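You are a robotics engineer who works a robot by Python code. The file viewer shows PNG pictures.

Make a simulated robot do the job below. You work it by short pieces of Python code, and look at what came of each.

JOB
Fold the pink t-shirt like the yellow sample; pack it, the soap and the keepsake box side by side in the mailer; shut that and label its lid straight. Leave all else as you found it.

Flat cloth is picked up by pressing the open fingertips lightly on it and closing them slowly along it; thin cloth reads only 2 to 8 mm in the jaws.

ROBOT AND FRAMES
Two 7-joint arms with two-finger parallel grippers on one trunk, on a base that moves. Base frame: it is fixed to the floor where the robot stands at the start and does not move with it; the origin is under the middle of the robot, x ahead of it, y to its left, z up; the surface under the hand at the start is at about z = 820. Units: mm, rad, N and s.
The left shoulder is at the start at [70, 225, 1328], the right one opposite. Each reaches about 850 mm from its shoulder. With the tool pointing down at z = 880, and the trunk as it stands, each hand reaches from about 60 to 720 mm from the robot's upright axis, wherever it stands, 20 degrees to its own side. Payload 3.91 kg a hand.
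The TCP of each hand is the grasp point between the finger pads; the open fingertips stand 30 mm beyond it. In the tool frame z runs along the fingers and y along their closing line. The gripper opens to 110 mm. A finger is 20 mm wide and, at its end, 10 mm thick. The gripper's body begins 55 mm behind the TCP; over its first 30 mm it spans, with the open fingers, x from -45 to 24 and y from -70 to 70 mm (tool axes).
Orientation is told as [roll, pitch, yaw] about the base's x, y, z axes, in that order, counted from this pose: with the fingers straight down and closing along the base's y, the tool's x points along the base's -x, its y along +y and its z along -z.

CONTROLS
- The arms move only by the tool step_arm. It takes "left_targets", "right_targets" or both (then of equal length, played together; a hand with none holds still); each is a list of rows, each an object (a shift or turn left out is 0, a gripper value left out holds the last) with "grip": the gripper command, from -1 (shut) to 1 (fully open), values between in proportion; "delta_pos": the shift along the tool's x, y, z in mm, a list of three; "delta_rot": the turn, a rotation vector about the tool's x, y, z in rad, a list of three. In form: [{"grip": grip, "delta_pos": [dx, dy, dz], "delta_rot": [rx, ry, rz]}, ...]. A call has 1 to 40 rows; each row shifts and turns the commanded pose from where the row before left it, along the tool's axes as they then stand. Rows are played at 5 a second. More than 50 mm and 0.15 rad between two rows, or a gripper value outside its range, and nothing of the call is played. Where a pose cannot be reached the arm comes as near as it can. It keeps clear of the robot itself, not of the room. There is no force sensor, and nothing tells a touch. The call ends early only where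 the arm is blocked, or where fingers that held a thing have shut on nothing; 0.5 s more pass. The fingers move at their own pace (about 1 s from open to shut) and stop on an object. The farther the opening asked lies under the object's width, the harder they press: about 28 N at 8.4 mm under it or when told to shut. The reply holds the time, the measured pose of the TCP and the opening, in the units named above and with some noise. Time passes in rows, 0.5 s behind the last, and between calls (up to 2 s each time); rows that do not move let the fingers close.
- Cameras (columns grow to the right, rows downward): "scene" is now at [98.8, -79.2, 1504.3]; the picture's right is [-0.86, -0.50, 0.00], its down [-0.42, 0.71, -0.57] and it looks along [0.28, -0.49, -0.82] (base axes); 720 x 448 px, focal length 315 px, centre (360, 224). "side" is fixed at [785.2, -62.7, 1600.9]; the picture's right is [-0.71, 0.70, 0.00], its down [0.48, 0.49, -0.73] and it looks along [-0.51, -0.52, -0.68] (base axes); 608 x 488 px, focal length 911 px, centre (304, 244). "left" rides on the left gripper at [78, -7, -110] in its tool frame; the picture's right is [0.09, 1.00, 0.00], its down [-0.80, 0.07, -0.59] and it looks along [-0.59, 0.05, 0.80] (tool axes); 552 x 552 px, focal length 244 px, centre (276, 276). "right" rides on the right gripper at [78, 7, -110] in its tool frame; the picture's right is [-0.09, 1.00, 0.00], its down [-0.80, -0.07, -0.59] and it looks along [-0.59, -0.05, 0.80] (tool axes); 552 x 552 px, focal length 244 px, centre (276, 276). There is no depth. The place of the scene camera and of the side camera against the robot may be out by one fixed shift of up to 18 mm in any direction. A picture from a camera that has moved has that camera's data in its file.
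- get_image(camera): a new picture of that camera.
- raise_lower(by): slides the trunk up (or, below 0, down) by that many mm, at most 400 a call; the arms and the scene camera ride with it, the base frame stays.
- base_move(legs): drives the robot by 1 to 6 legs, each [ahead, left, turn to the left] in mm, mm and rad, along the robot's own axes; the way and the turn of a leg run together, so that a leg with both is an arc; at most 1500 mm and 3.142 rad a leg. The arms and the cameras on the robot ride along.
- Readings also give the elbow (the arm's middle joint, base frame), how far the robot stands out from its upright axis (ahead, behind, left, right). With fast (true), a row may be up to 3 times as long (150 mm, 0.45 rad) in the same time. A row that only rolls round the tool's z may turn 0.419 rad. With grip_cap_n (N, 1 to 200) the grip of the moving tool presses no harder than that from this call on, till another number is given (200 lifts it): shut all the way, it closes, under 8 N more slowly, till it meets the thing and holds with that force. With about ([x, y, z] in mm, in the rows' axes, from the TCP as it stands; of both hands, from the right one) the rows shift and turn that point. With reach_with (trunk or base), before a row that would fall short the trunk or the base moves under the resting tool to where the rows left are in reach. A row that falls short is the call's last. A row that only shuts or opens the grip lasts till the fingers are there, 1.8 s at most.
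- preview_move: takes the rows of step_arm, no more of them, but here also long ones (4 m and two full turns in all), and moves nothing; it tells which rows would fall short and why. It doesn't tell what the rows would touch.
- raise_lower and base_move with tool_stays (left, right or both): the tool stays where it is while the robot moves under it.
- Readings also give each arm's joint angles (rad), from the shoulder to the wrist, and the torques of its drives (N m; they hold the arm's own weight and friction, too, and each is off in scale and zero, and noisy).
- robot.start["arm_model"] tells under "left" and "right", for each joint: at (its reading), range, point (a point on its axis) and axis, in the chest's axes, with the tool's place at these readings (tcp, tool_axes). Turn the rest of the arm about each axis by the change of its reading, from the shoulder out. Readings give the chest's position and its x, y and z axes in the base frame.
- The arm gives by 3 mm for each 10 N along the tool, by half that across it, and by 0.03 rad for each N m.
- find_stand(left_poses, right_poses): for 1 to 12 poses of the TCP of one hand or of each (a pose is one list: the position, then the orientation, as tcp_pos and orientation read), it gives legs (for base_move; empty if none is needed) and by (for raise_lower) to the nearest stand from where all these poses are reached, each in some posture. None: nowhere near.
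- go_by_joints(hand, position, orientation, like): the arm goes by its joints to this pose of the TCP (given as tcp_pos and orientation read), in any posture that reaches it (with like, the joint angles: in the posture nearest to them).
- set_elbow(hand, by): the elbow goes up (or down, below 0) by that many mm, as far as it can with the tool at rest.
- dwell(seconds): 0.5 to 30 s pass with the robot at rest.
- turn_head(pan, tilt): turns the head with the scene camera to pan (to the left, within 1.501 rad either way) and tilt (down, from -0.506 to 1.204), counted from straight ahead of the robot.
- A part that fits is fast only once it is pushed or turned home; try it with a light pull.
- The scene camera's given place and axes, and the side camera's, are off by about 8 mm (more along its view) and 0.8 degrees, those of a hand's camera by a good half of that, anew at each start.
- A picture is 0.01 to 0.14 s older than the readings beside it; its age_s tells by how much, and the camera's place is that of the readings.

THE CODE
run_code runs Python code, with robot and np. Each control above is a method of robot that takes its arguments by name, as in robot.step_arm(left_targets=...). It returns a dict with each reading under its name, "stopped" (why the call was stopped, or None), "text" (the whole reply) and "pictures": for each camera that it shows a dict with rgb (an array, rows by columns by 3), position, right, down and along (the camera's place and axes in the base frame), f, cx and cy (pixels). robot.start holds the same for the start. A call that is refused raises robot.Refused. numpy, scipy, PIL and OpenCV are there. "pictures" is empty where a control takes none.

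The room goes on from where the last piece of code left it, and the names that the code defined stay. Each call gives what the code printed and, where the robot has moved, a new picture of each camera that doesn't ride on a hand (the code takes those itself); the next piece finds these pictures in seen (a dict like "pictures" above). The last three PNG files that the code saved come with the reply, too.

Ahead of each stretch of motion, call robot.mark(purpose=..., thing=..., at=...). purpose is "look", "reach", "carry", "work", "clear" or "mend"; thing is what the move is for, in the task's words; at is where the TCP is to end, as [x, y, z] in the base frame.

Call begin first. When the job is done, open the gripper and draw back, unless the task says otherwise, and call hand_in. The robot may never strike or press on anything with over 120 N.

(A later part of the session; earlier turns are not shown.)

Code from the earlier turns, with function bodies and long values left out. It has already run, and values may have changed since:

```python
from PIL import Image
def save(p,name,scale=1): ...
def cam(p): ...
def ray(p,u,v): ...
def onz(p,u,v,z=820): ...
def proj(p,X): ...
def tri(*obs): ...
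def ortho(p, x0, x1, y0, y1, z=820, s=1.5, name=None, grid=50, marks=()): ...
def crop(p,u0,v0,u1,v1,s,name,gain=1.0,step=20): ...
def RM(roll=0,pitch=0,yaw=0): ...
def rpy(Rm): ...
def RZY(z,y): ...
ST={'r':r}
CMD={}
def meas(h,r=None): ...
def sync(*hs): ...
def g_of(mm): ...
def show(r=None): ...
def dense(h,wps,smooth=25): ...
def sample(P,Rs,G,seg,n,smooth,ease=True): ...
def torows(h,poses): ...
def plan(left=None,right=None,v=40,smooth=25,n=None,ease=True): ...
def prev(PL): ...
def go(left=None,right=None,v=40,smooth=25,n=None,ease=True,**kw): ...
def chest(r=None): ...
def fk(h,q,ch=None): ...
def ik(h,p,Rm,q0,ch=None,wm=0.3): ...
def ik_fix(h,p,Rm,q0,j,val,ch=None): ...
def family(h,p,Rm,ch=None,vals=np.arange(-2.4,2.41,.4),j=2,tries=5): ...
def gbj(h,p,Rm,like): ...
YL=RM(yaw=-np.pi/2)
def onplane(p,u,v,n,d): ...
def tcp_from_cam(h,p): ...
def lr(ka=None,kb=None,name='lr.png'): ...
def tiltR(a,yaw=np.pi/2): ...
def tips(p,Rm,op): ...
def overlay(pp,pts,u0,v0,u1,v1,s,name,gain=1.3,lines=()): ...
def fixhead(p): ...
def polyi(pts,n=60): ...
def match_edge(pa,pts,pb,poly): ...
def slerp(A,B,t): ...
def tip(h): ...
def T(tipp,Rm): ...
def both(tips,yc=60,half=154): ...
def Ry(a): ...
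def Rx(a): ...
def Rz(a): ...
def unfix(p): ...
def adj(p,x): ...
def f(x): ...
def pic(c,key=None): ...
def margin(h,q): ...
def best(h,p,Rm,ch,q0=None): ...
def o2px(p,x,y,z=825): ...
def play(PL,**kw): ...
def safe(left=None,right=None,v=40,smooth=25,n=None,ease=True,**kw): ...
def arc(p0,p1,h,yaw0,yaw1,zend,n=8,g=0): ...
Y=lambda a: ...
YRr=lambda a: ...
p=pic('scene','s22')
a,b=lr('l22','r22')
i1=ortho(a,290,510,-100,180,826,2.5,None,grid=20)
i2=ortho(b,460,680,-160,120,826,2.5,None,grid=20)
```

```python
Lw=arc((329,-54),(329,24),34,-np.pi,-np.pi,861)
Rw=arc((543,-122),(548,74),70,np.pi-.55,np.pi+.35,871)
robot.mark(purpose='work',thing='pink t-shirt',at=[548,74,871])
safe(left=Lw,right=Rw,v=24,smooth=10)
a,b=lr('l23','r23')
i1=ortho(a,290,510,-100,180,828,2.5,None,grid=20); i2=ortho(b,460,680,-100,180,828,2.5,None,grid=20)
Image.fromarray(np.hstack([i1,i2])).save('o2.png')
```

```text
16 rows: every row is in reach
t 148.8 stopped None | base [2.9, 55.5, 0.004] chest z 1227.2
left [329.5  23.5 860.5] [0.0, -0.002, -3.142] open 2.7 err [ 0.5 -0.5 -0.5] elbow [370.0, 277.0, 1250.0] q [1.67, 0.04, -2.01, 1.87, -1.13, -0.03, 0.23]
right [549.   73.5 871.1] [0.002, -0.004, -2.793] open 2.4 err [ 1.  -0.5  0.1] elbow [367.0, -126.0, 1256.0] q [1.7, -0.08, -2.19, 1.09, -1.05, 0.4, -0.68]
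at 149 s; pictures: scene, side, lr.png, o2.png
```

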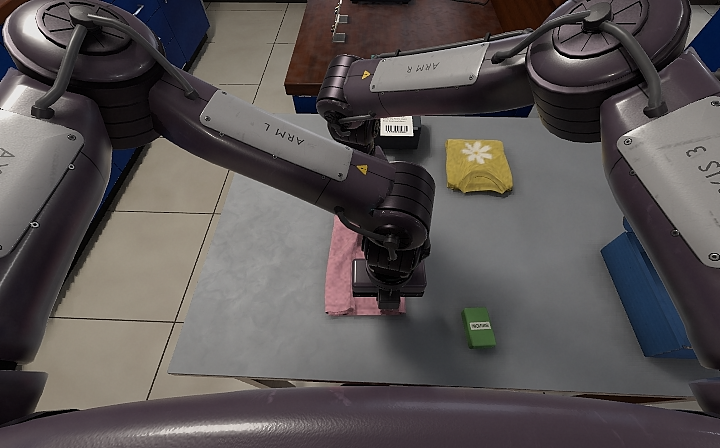

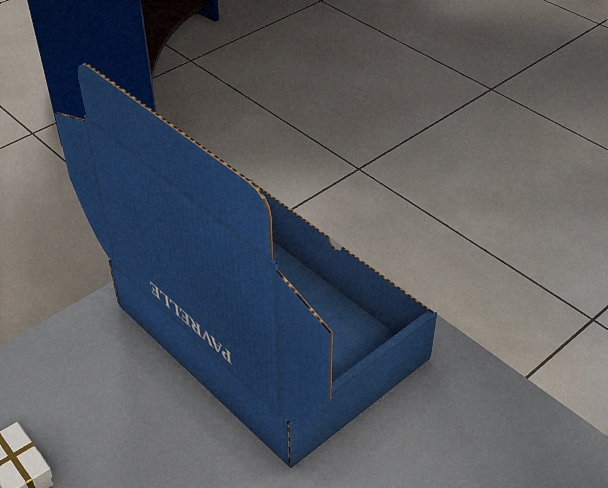

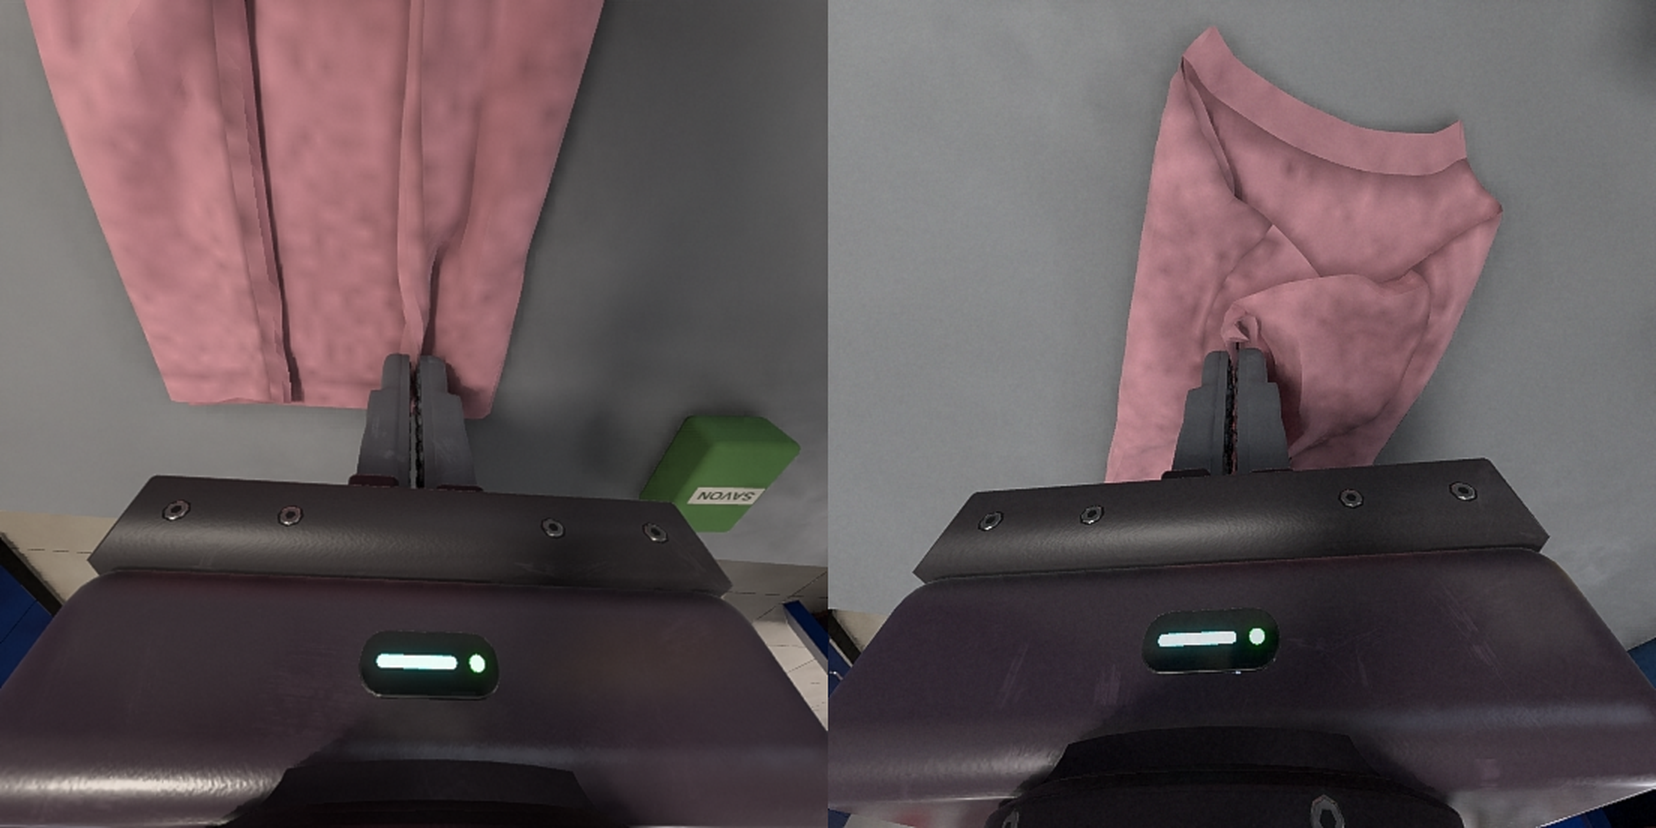

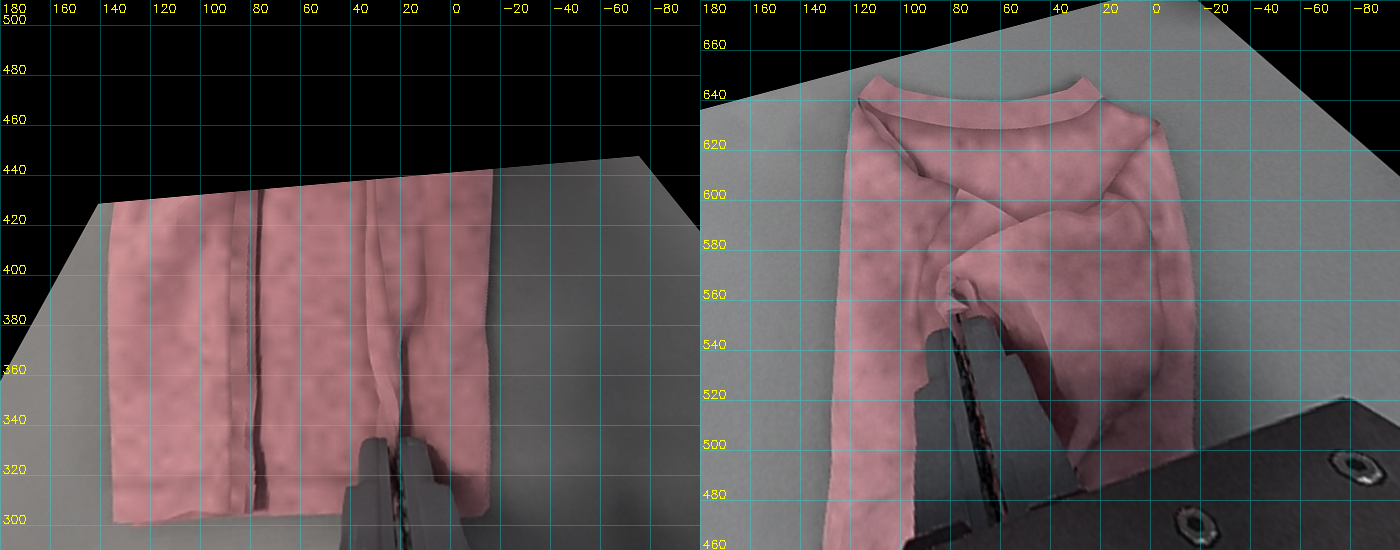

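```python
Rc=CMD['right'][1]; dirn=np.array([-np.sin(.35),np.cos(.35),0]); P=CMD['right'][0]
robot.mark(purpose='clear',thing='pink t-shirt',at=[560,-20,960])
go(left=[((329,27,860),None,0)],right=[(P+5*dirn+[0,0,-6],Rc,0)],n=1)
go(left=[((329,33,860),None,24)],right=[(P+12*dirn+[0,0,-7],Rc,24)],n=2)
safe(left=[((329,55,862),None,24),((335,75,905),None,26),((400,200,960),Y(.6),32)],right=[(P+38*dirn+[0,0,-7],Rc,24),(P+42*dirn+[0,0,40],Rc,24),((560,0,960),YRr(0),26)],v=35,smooth=12)
p=pic('scene','s24'); ortho(p,280,680,-160,300,828,2.4,'o1.png',grid=25)
a,b=lr('l24','r24')
```

```text
t 149.5 stopped None | base [2.9, 55.5, 0.004] chest z 1227.2
left [329.4  25.9 859.7] [0.0, -0.002, 3.142] open 2.7 err [ 0.4 -1.1 -0.3] elbow [370.0, 279.0, 1249.0] q [1.67, 0.05, -2.01, 1.88, -1.13, -0.03, 0.23]
right [547.   78.2 865. ] [0.002, -0.004, -2.793] open 2.4 err [ 0.7 -0.5  0. ] elbow [367.0, -122.0, 1251.0] q [1.69, -0.09, -2.19, 1.08, -1.05, 0.39, -0.68]
t 150.5 stopped None | base [2.9, 55.5, 0.004] chest z 1227.2
left [329.6  31.4 859.7] [0.0, -0.002, -3.142] open 23.5 err [ 0.6 -1.6 -0.3] elbow [370.0, 285.0, 1250.0] q [1.67, 0.06, -2.01, 1.89, -1.13, -0.04, 0.22]
right [544.8  85.4 863.3] [0.0, -0.004, -2.793] open 23.5 err [ 0.9  0.1 -0.7] elbow [366.0, -116.0, 1249.0] q [1.68, -0.12, -2.19, 1.06, -1.05, 0.39, -0.67]
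10 rows: every row is in reach
t 153.0 stopped None | base [2.9, 55.5, 0.004] chest z 1228.8
left [400.5 199.4 959.7] [0.0, 0.0, -2.536] open 31.6 err [ 0.5 -0.6 -0.3] elbow [301.0, 456.0, 1312.0] q [1.95, 0.67, -2.01, 2.1, -1.25, 0.15, 0.42]
right [560.8  -0.1 960. ] [0.002, 0.0, -3.138] open 26.5 err [ 0.8 -0.1  0. ] elbow [358.0, -200.0, 1308.0] q [1.87, 0.17, -2.09, 1.29, -1.2, 0.41, -0.46]
at 153 s; pictures: scene, side, o1.png, lr.png
```

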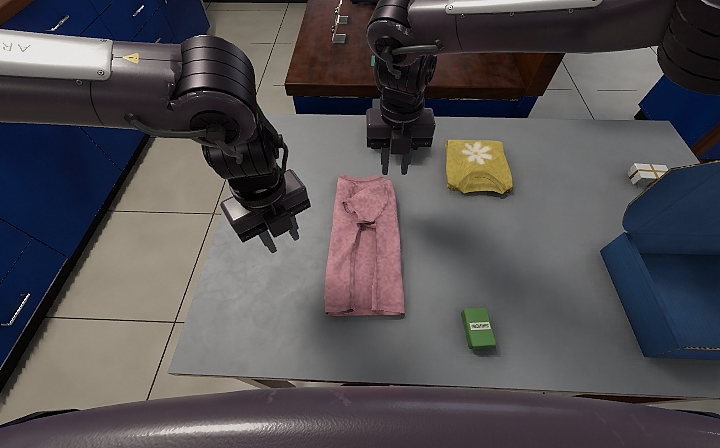

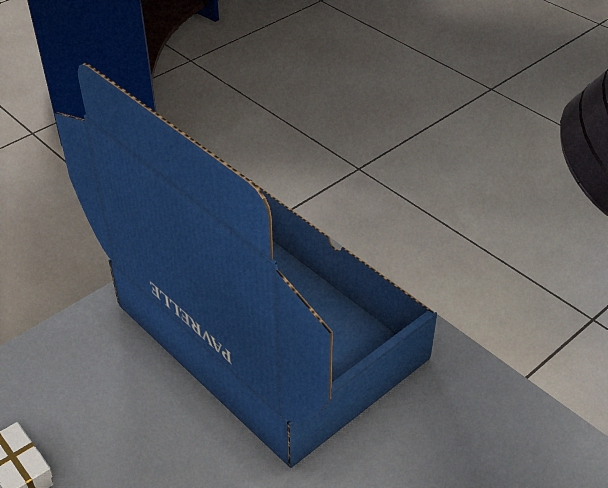

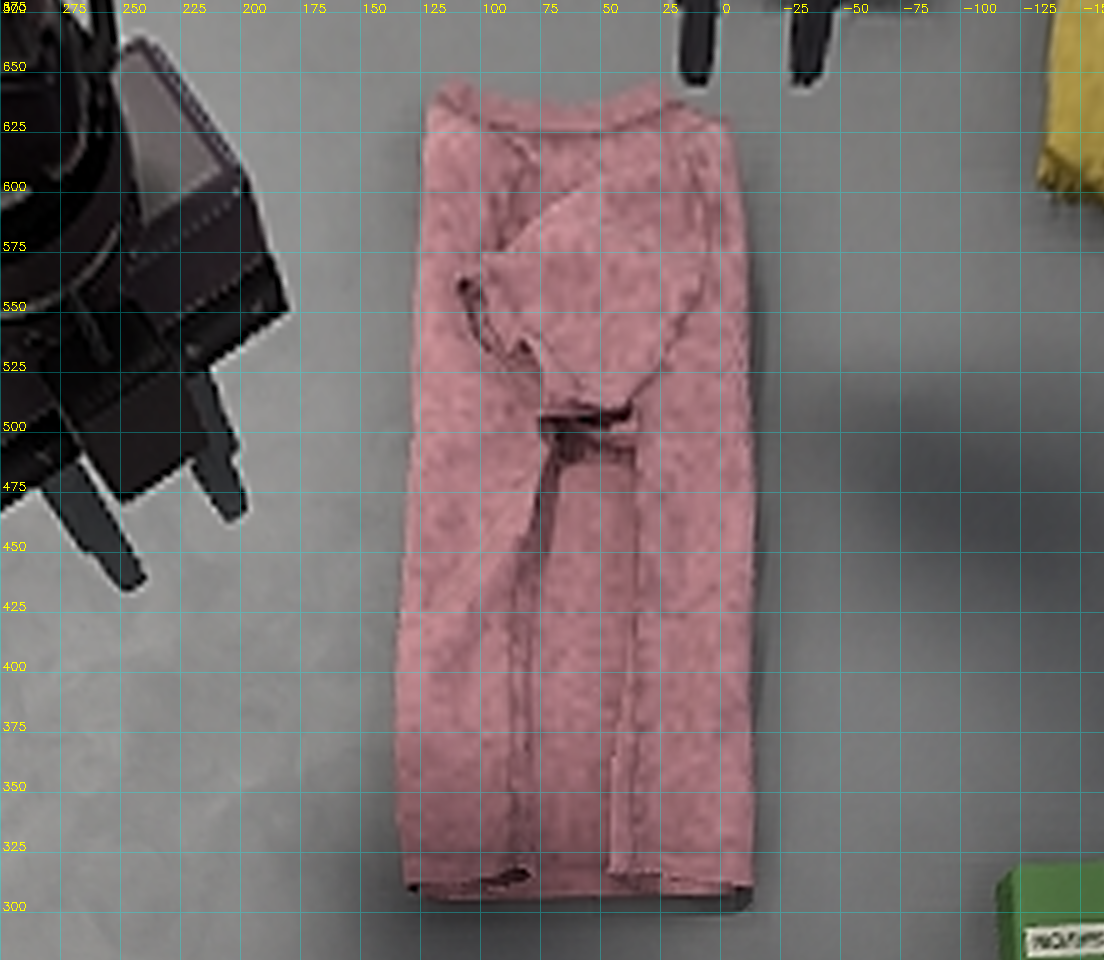

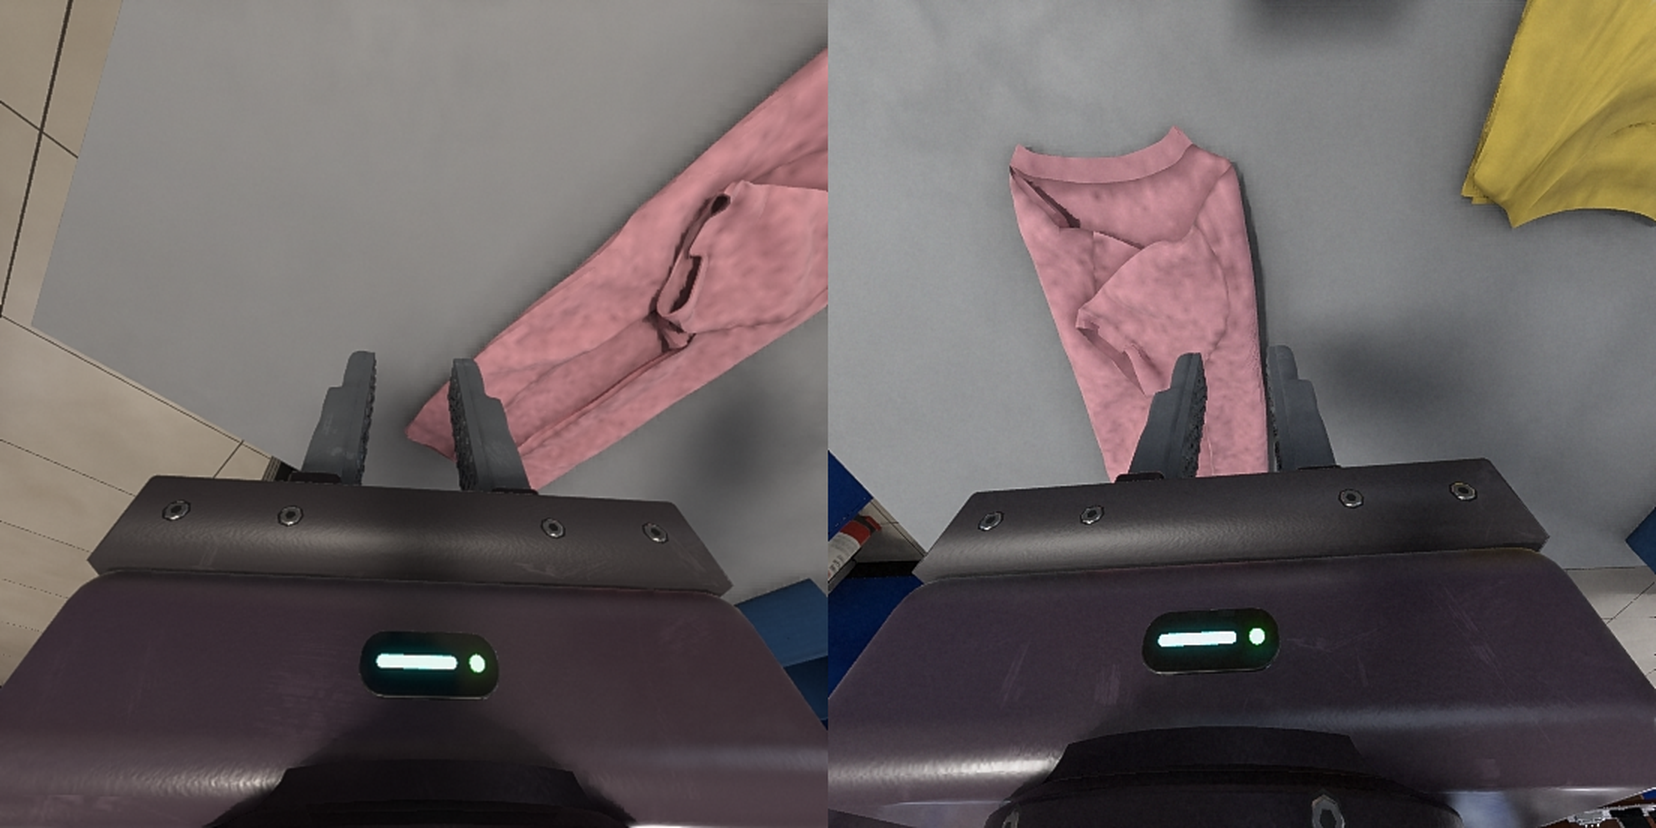

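```python
robot.mark(purpose='reach',thing='pink t-shirt',at=[632,64,900])
r=robot.base_move(legs=[[45,0,0]]); ST['r']=r; print(r['stopped']); 
def resync():
    sync()
resync(); show()
safe(left=[((540,150,950),RM(yaw=-1.9),30),((622,72,920),YL,30),((630,64,895),YL,30)],right=[((520,-90,975),YRr(-.3),40),((420,-160,980),YRr(-.4),60),((400,-170,980),YRr(-.4),70)],v=45)
p=pic('scene','s25'); ortho(p,280,680,-160,300,828,2.4,'o1.png',grid=25)
a=pic('left','l25'); ortho(a,520,700,-40,160,824,4,'o2.png',grid=10)
```

```text
None
t 154.6 stopped None | base [46.3, 57.9, 0.007] chest z 1228.6
left [446.1 199.8 959.4] [-0.002, 0.0, -2.538] open 31.6 err [0. 0. 0.] elbow [346.0, 457.0, 1312.0] q [1.95, 0.68, -2.01, 2.1, -1.25, 0.15, 0.42]
right [606.7   0.3 959.3] [0.002, 0.0, -3.138] open 26.5 err [0. 0. 0.] elbow [404.0, -200.0, 1308.0] q [1.87, 0.17, -2.09, 1.29, -1.2, 0.41, -0.46]
11 rows: every row is in reach
t 157.2 stopped None | base [46.1, 57.9, 0.007] chest z 1228.9
left [630.4  62.6 895. ] [-0.005, 0.003, -1.571] open 31.6 err [ 0.4 -1.4  0. ] elbow [413.0, 244.0, 1241.0] q [1.64, -0.07, -2.06, 0.87, -1.22, 0.37, 0.99]
right [ 398.7 -171.6  980.2] [-0.002, 0.002, 2.742] open 69.4 err [-1.3 -1.6  0.2] elbow [261.0, -418.0, 1306.0] q [2.12, 1.05, -2.12, 2.33, -1.35, 0.14, 0.06]
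at 157 s; pictures: scene, side, o1.png, o2.png
```

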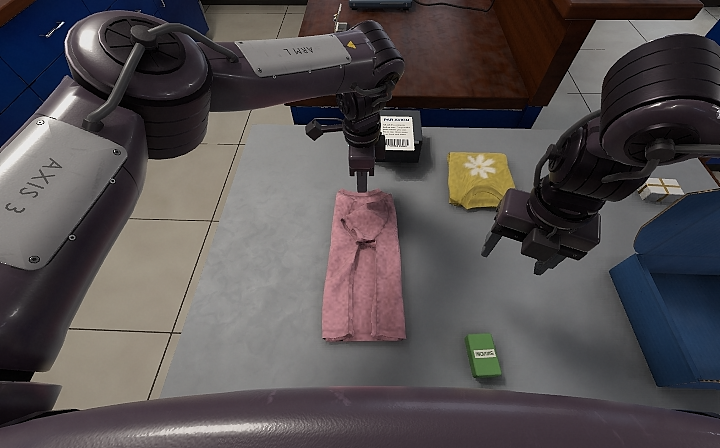

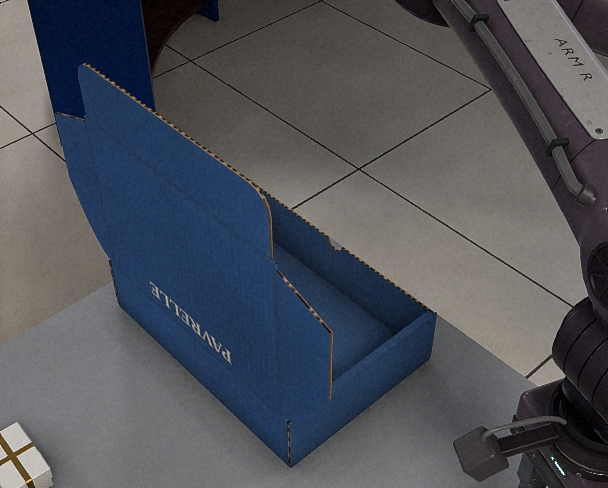

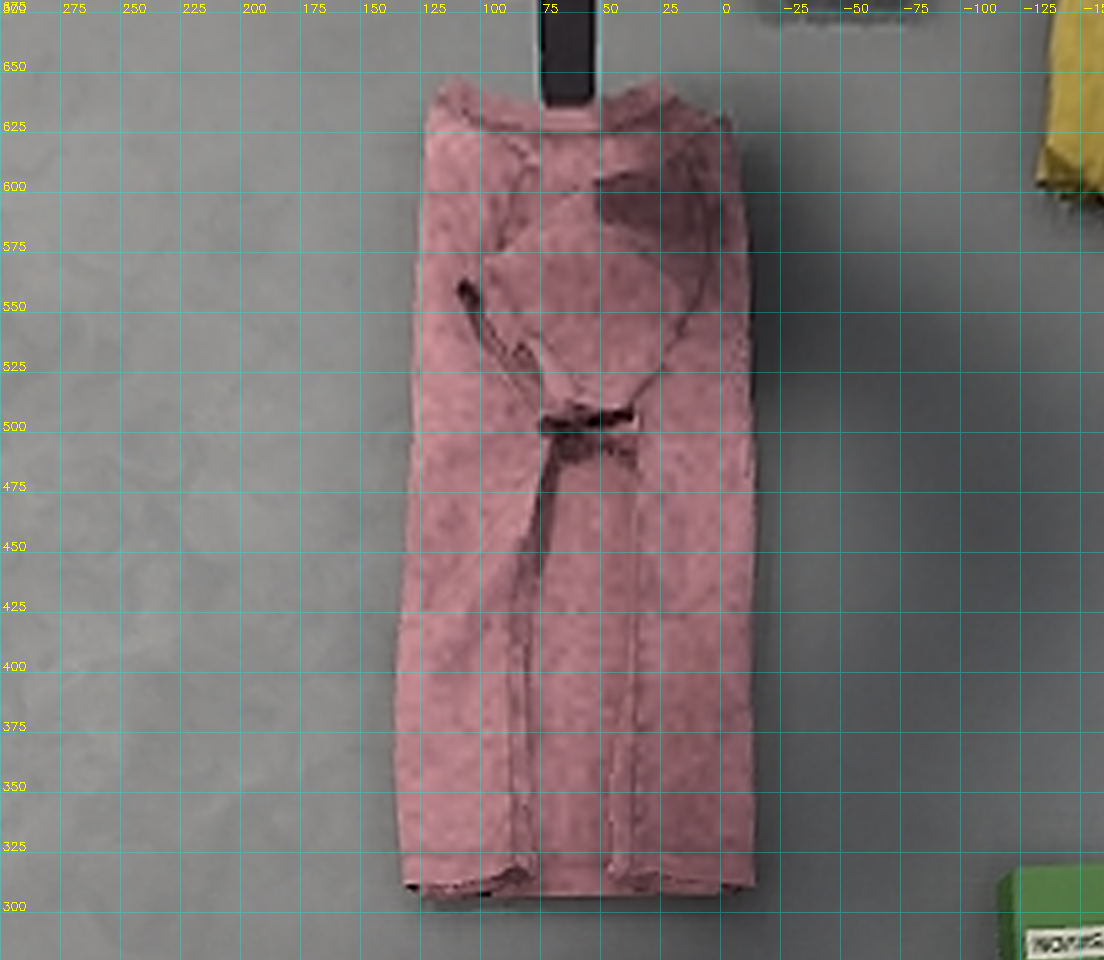

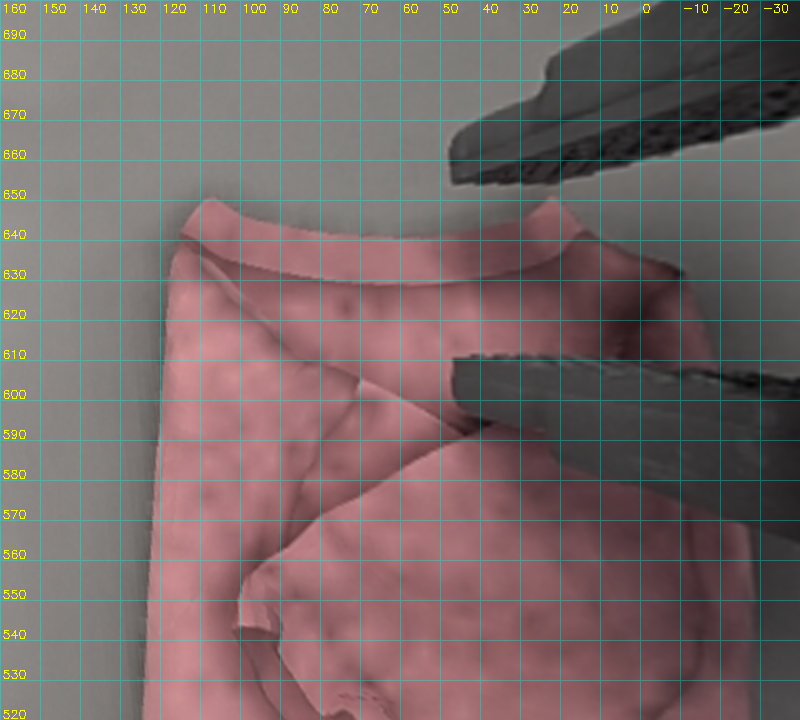

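```python
for h in('left','right'): CMD[h]=(meas(h)[0],CMD[h][1])
safe(left=[((632,61,868),YL,31),((632,61,851),YL,31)],v=18)
go(left=[(None,None,0)],n=4,ease=False)
p=pic('scene','s26'); ortho(p,280,680,-160,300,828,2.4,'o1.png',grid=25)
a=pic('left'); save(a,'l.png',1.5)
```

```text
4 rows: every row is in reach
t 158.5 stopped None | base [46.2, 57.9, 0.007] chest z 1228.9
left [632.   60.2 852.2] [-0.004, 0.002, -1.571] open 31.6 err [ 0.  -0.8  1.2] elbow [410.0, 230.0, 1213.0] q [1.55, -0.12, -2.1, 0.77, -1.17, 0.35, 0.97]
right [ 398.8 -171.5  980.3] [-0.002, 0.002, 2.742] open 69.4 err [0.1 0.1 0.1] elbow [262.0, -418.0, 1306.0] q [2.12, 1.05, -2.12, 2.33, -1.35, 0.14, 0.06]
t 165.9 stopped None | base [46.2, 57.9, 0.007] chest z 1228.9
left [631.4  61.3 852. ] [-0.004, -0.002, -1.572] open 1.7 err [-0.6  0.3  1. ] elbow [411.0, 233.0, 1213.0] q [1.55, -0.11, -2.1, 0.78, -1.17, 0.35, 0.97]
right [ 398.9 -171.6  980.3] [-0.002, 0.002, 2.742] open 69.4 err [0.2 0.  0.1] elbow [262.0, -418.0, 1306.0] q [2.12, 1.05, -2.12, 2.33, -1.35, 0.14, 0.06]
at 166 s; pictures: scene, side, o1.png, l.png
```

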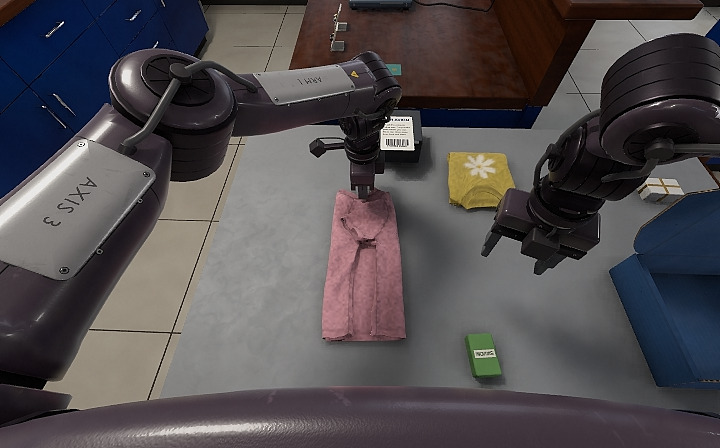

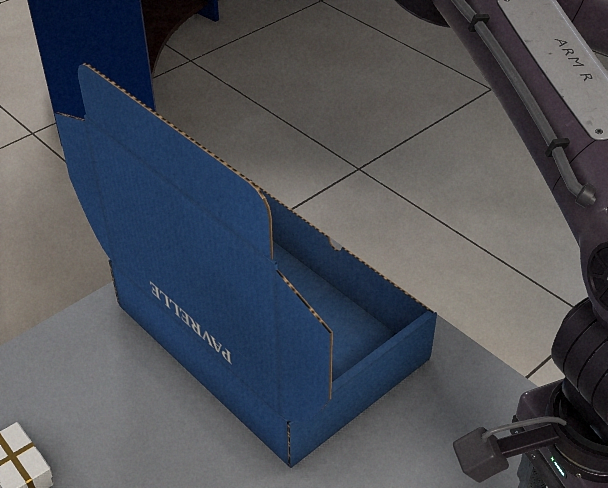

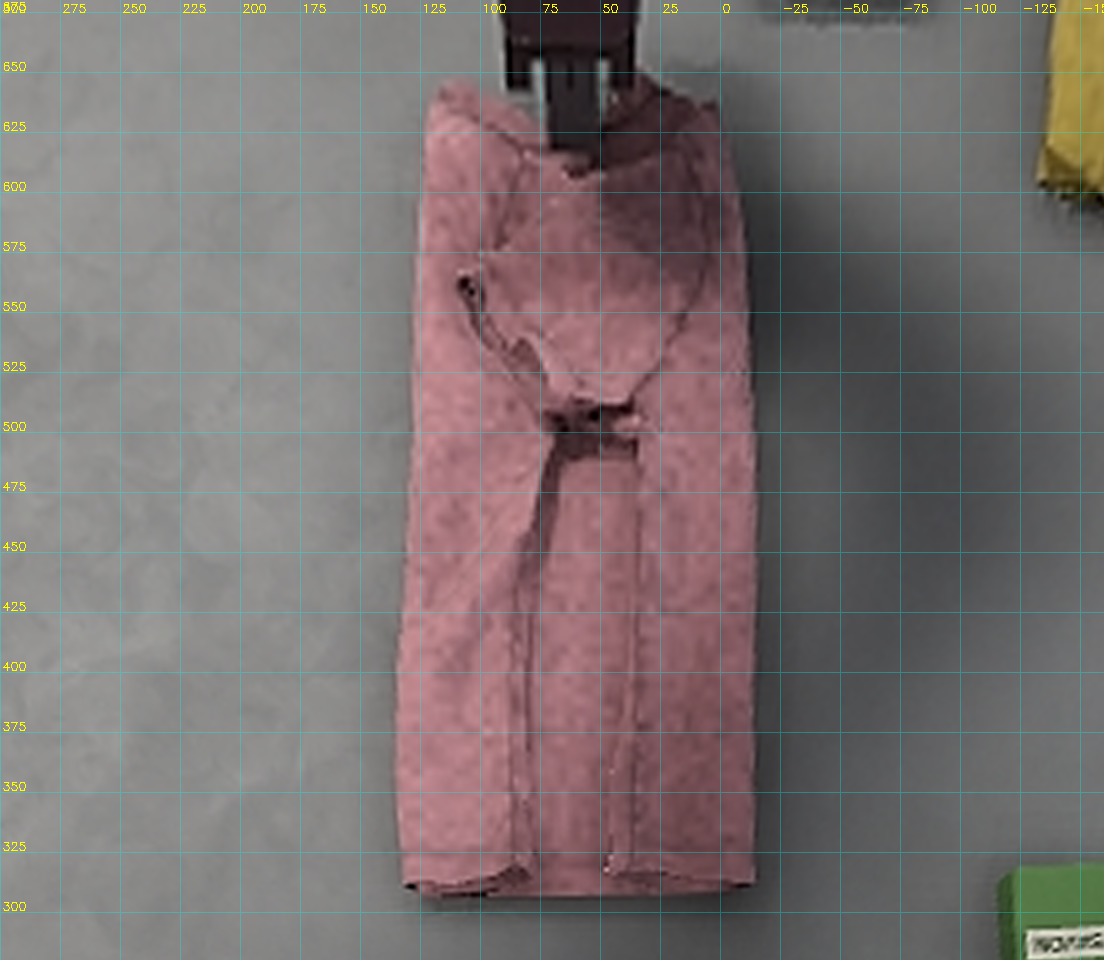

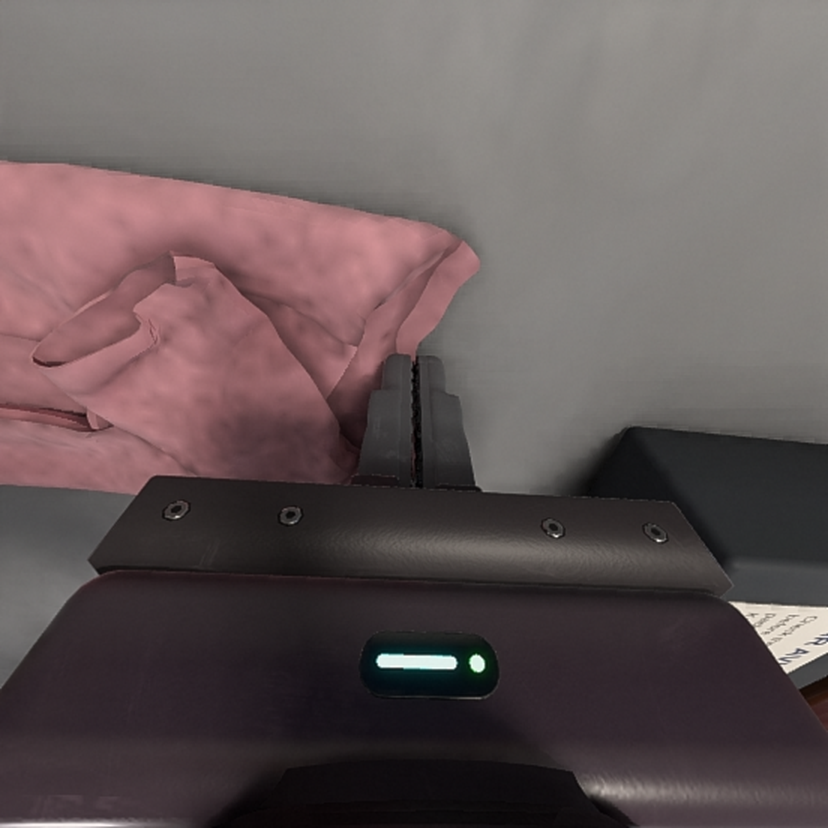

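```python
A=arc((632,61),(312,61),138,-np.pi/2,-np.pi/2,866,n=12)
robot.mark(purpose='work',thing='pink t-shirt',at=[312,61,866])
prev(plan(left=A,v=26,smooth=12))
safe(left=A[:4],v=22,smooth=12)
p=pic('scene'); crop(p,280,100,470,350,4,'c1.png')
a,b=lr()
```

```text
21 rows: every row is in reach
10 rows: every row is in reach
t 168.4 stopped None | base [46.2, 57.9, 0.007] chest z 1228.5
left [550.6  61.2 977.4] [0.0, 0.0, -1.571] open 1.7 err [-1.4  0.2  1.2] elbow [402.0, 305.0, 1315.0] q [1.89, 0.13, -1.97, 1.45, -1.25, 0.35, 1.31]
right [ 399.2 -171.5  980.1] [-0.002, 0.0, 2.742] open 69.4 err [ 0.5  0.1 -0.1] elbow [262.0, -418.0, 1306.0] q [2.12, 1.04, -2.12, 2.33, -1.35, 0.15, 0.05]
at 168 s; pictures: scene, side, c1.png, lr.png
```

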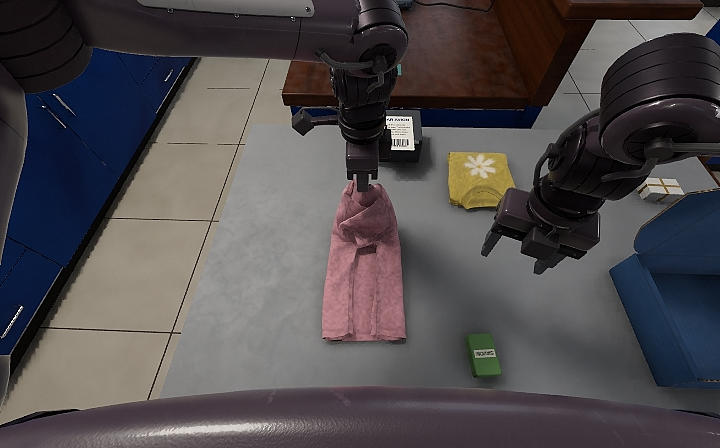

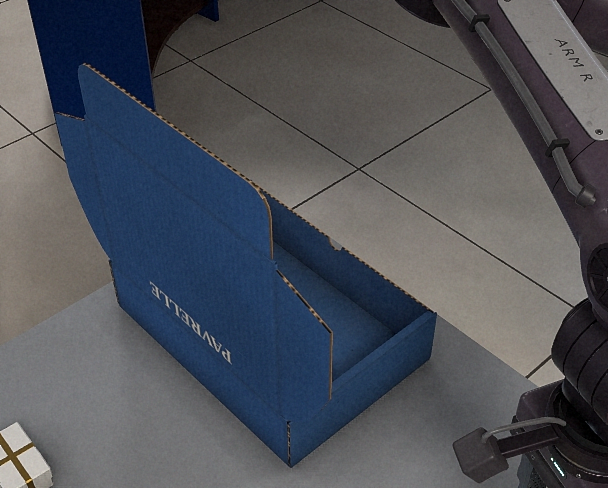

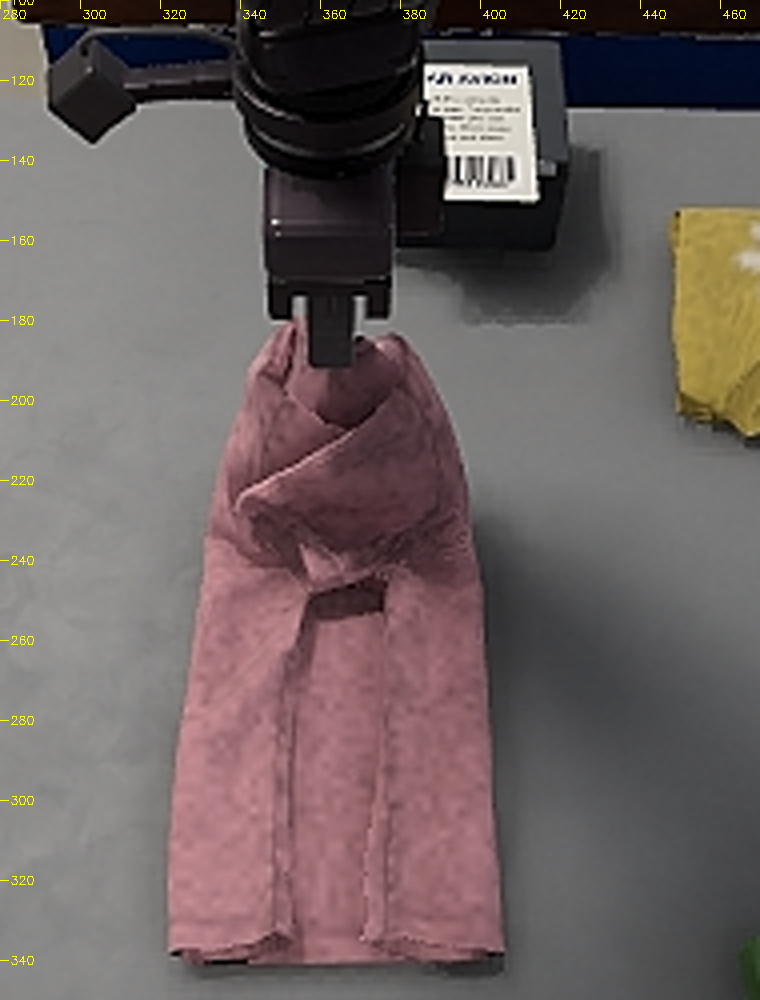

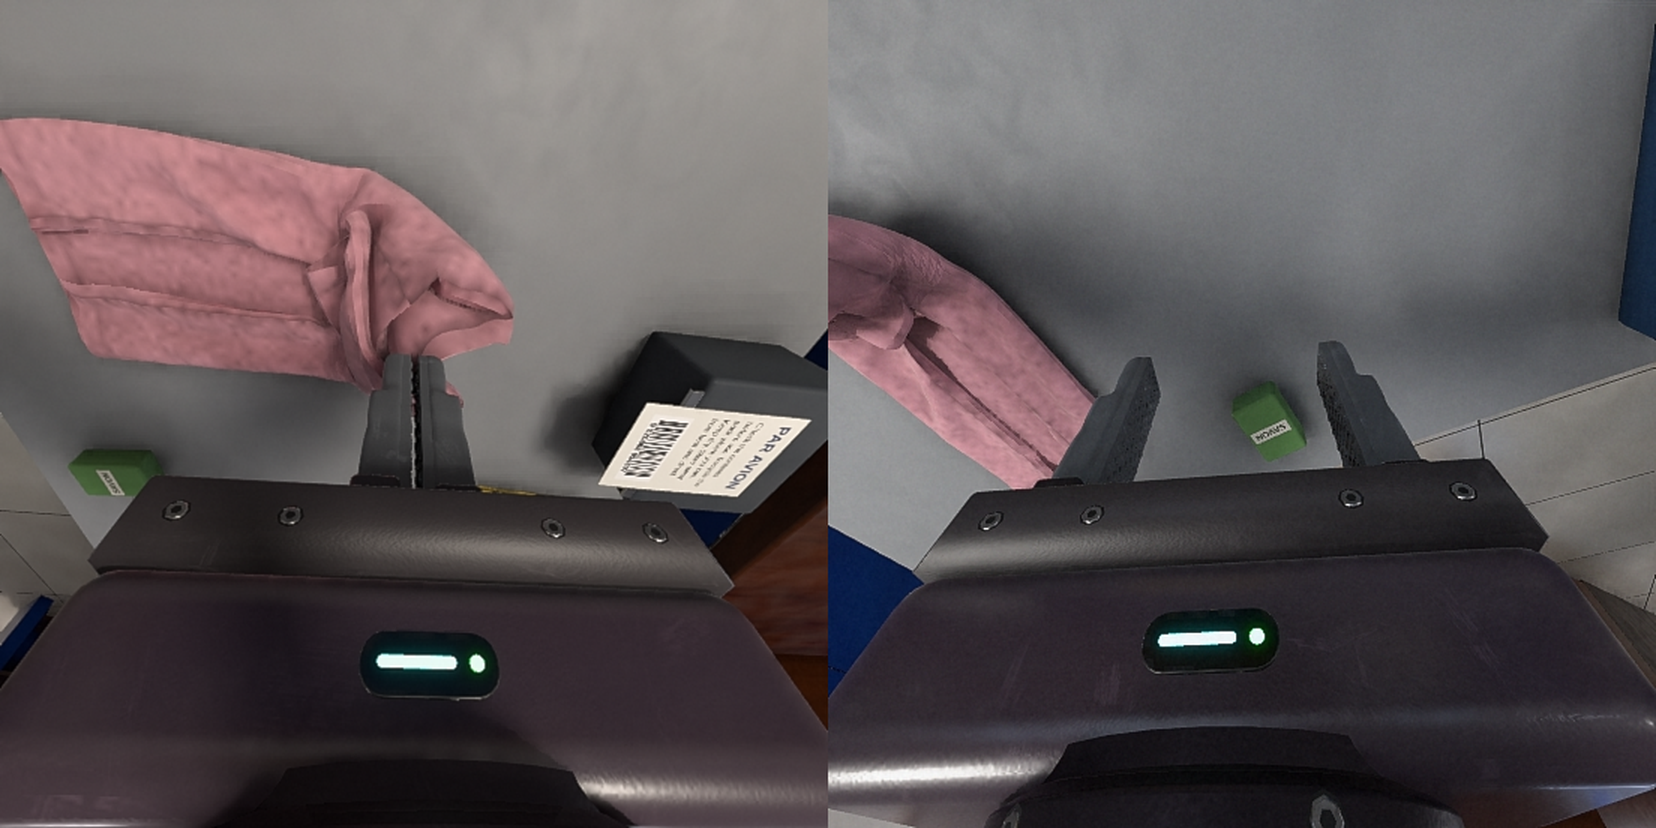

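```python
safe(left=A[4:9],v=26,smooth=12)
p=pic('scene'); crop(p,280,150,470,400,4,'c1.png')
a,b=lr()
```

```text
10 rows: every row is in reach
t 171.6 stopped None | base [46.2, 57.9, 0.007] chest z 1228.7
left [358.   61.1 961. ] [0.0, -0.002, -1.571] open 1.7 err [-0.9  0.1  0.9] elbow [397.0, 330.0, 1322.0] q [1.91, 0.22, -1.86, 2.15, -1.21, 0.16, 1.91]
right [ 399.2 -171.3  980.2] [-0.002, 0.002, 2.742] open 69.4 err [0.5 0.3 0. ] elbow [262.0, -418.0, 1306.0] q [2.12, 1.04, -2.12, 2.33, -1.34, 0.15, 0.05]
at 173 s; pictures: scene, side, c1.png, lr.png
```

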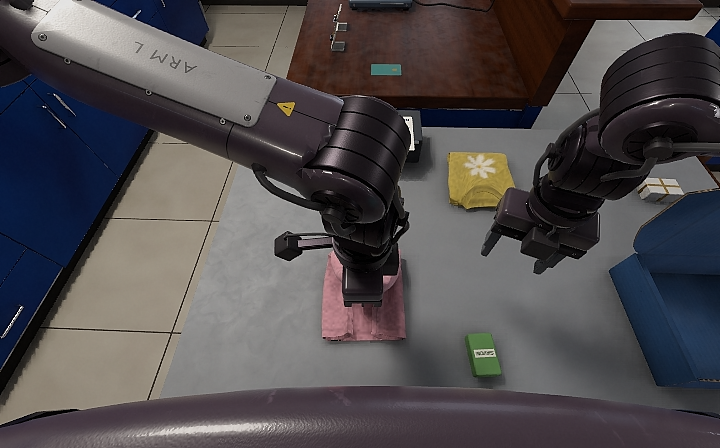

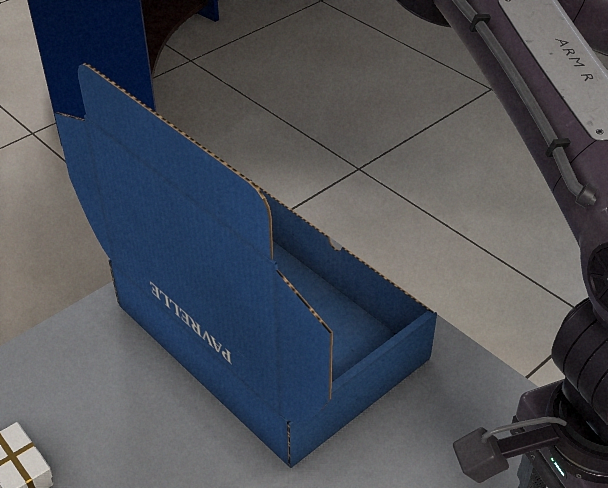

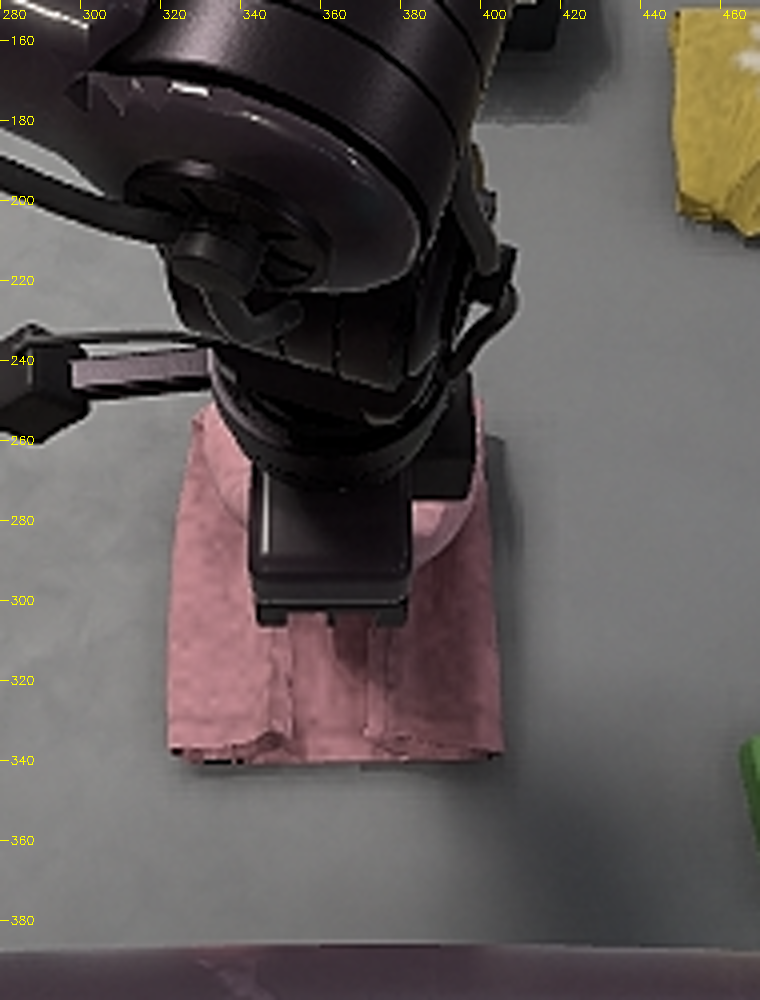

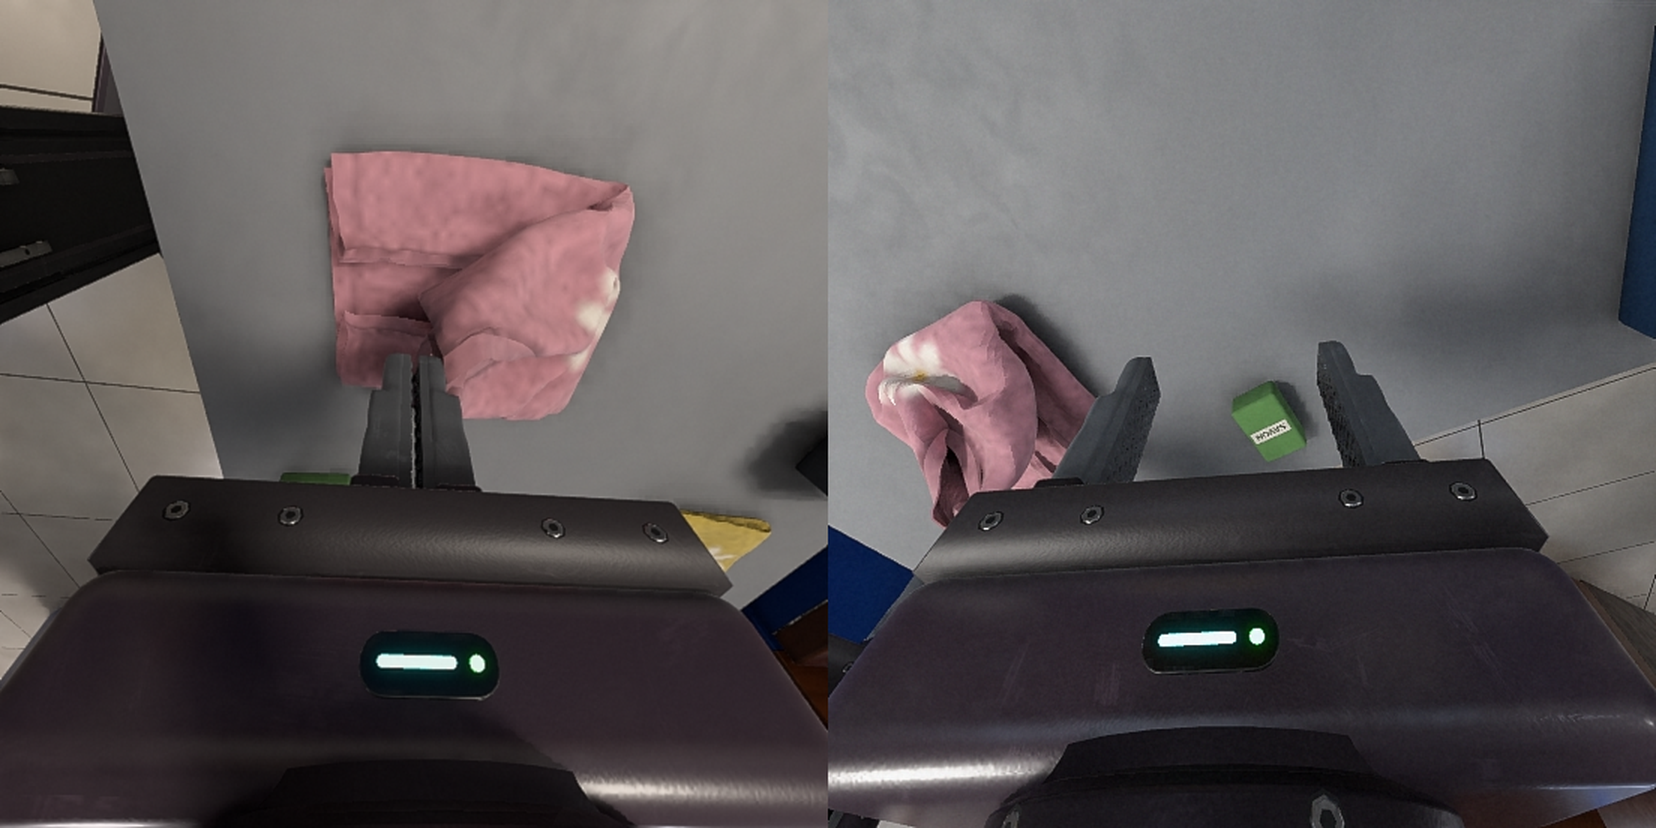

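```python
safe(left=A[9:],v=20,smooth=12)
p=pic('scene','s27'); crop(p,280,220,450,380,6,'c1.png')
a,b=lr('l27','r27')
ortho(a,260,520,-60,180,832,3.5,'o2.png',grid=20)
```

```text
8 rows: every row is in reach
t 177.4 stopped None | base [46.2, 57.9, 0.007] chest z 1229.6
left [311.6  61.1 866.3] [0.0, -0.002, -1.573] open 1.7 err [-0.4  0.1  0.3] elbow [414.0, 295.0, 1260.0] q [1.7, 0.1, -2.04, 2.14, -1.11, -0.13, 1.98]
right [ 399.2 -171.3  980.2] [-0.002, 0.002, 2.742] open 69.4 err [0.5 0.3 0. ] elbow [263.0, -417.0, 1307.0] q [2.12, 1.04, -2.12, 2.33, -1.34, 0.14, 0.05]
at 177 s; pictures: scene, side, c1.png, lr.png, o2.png
```

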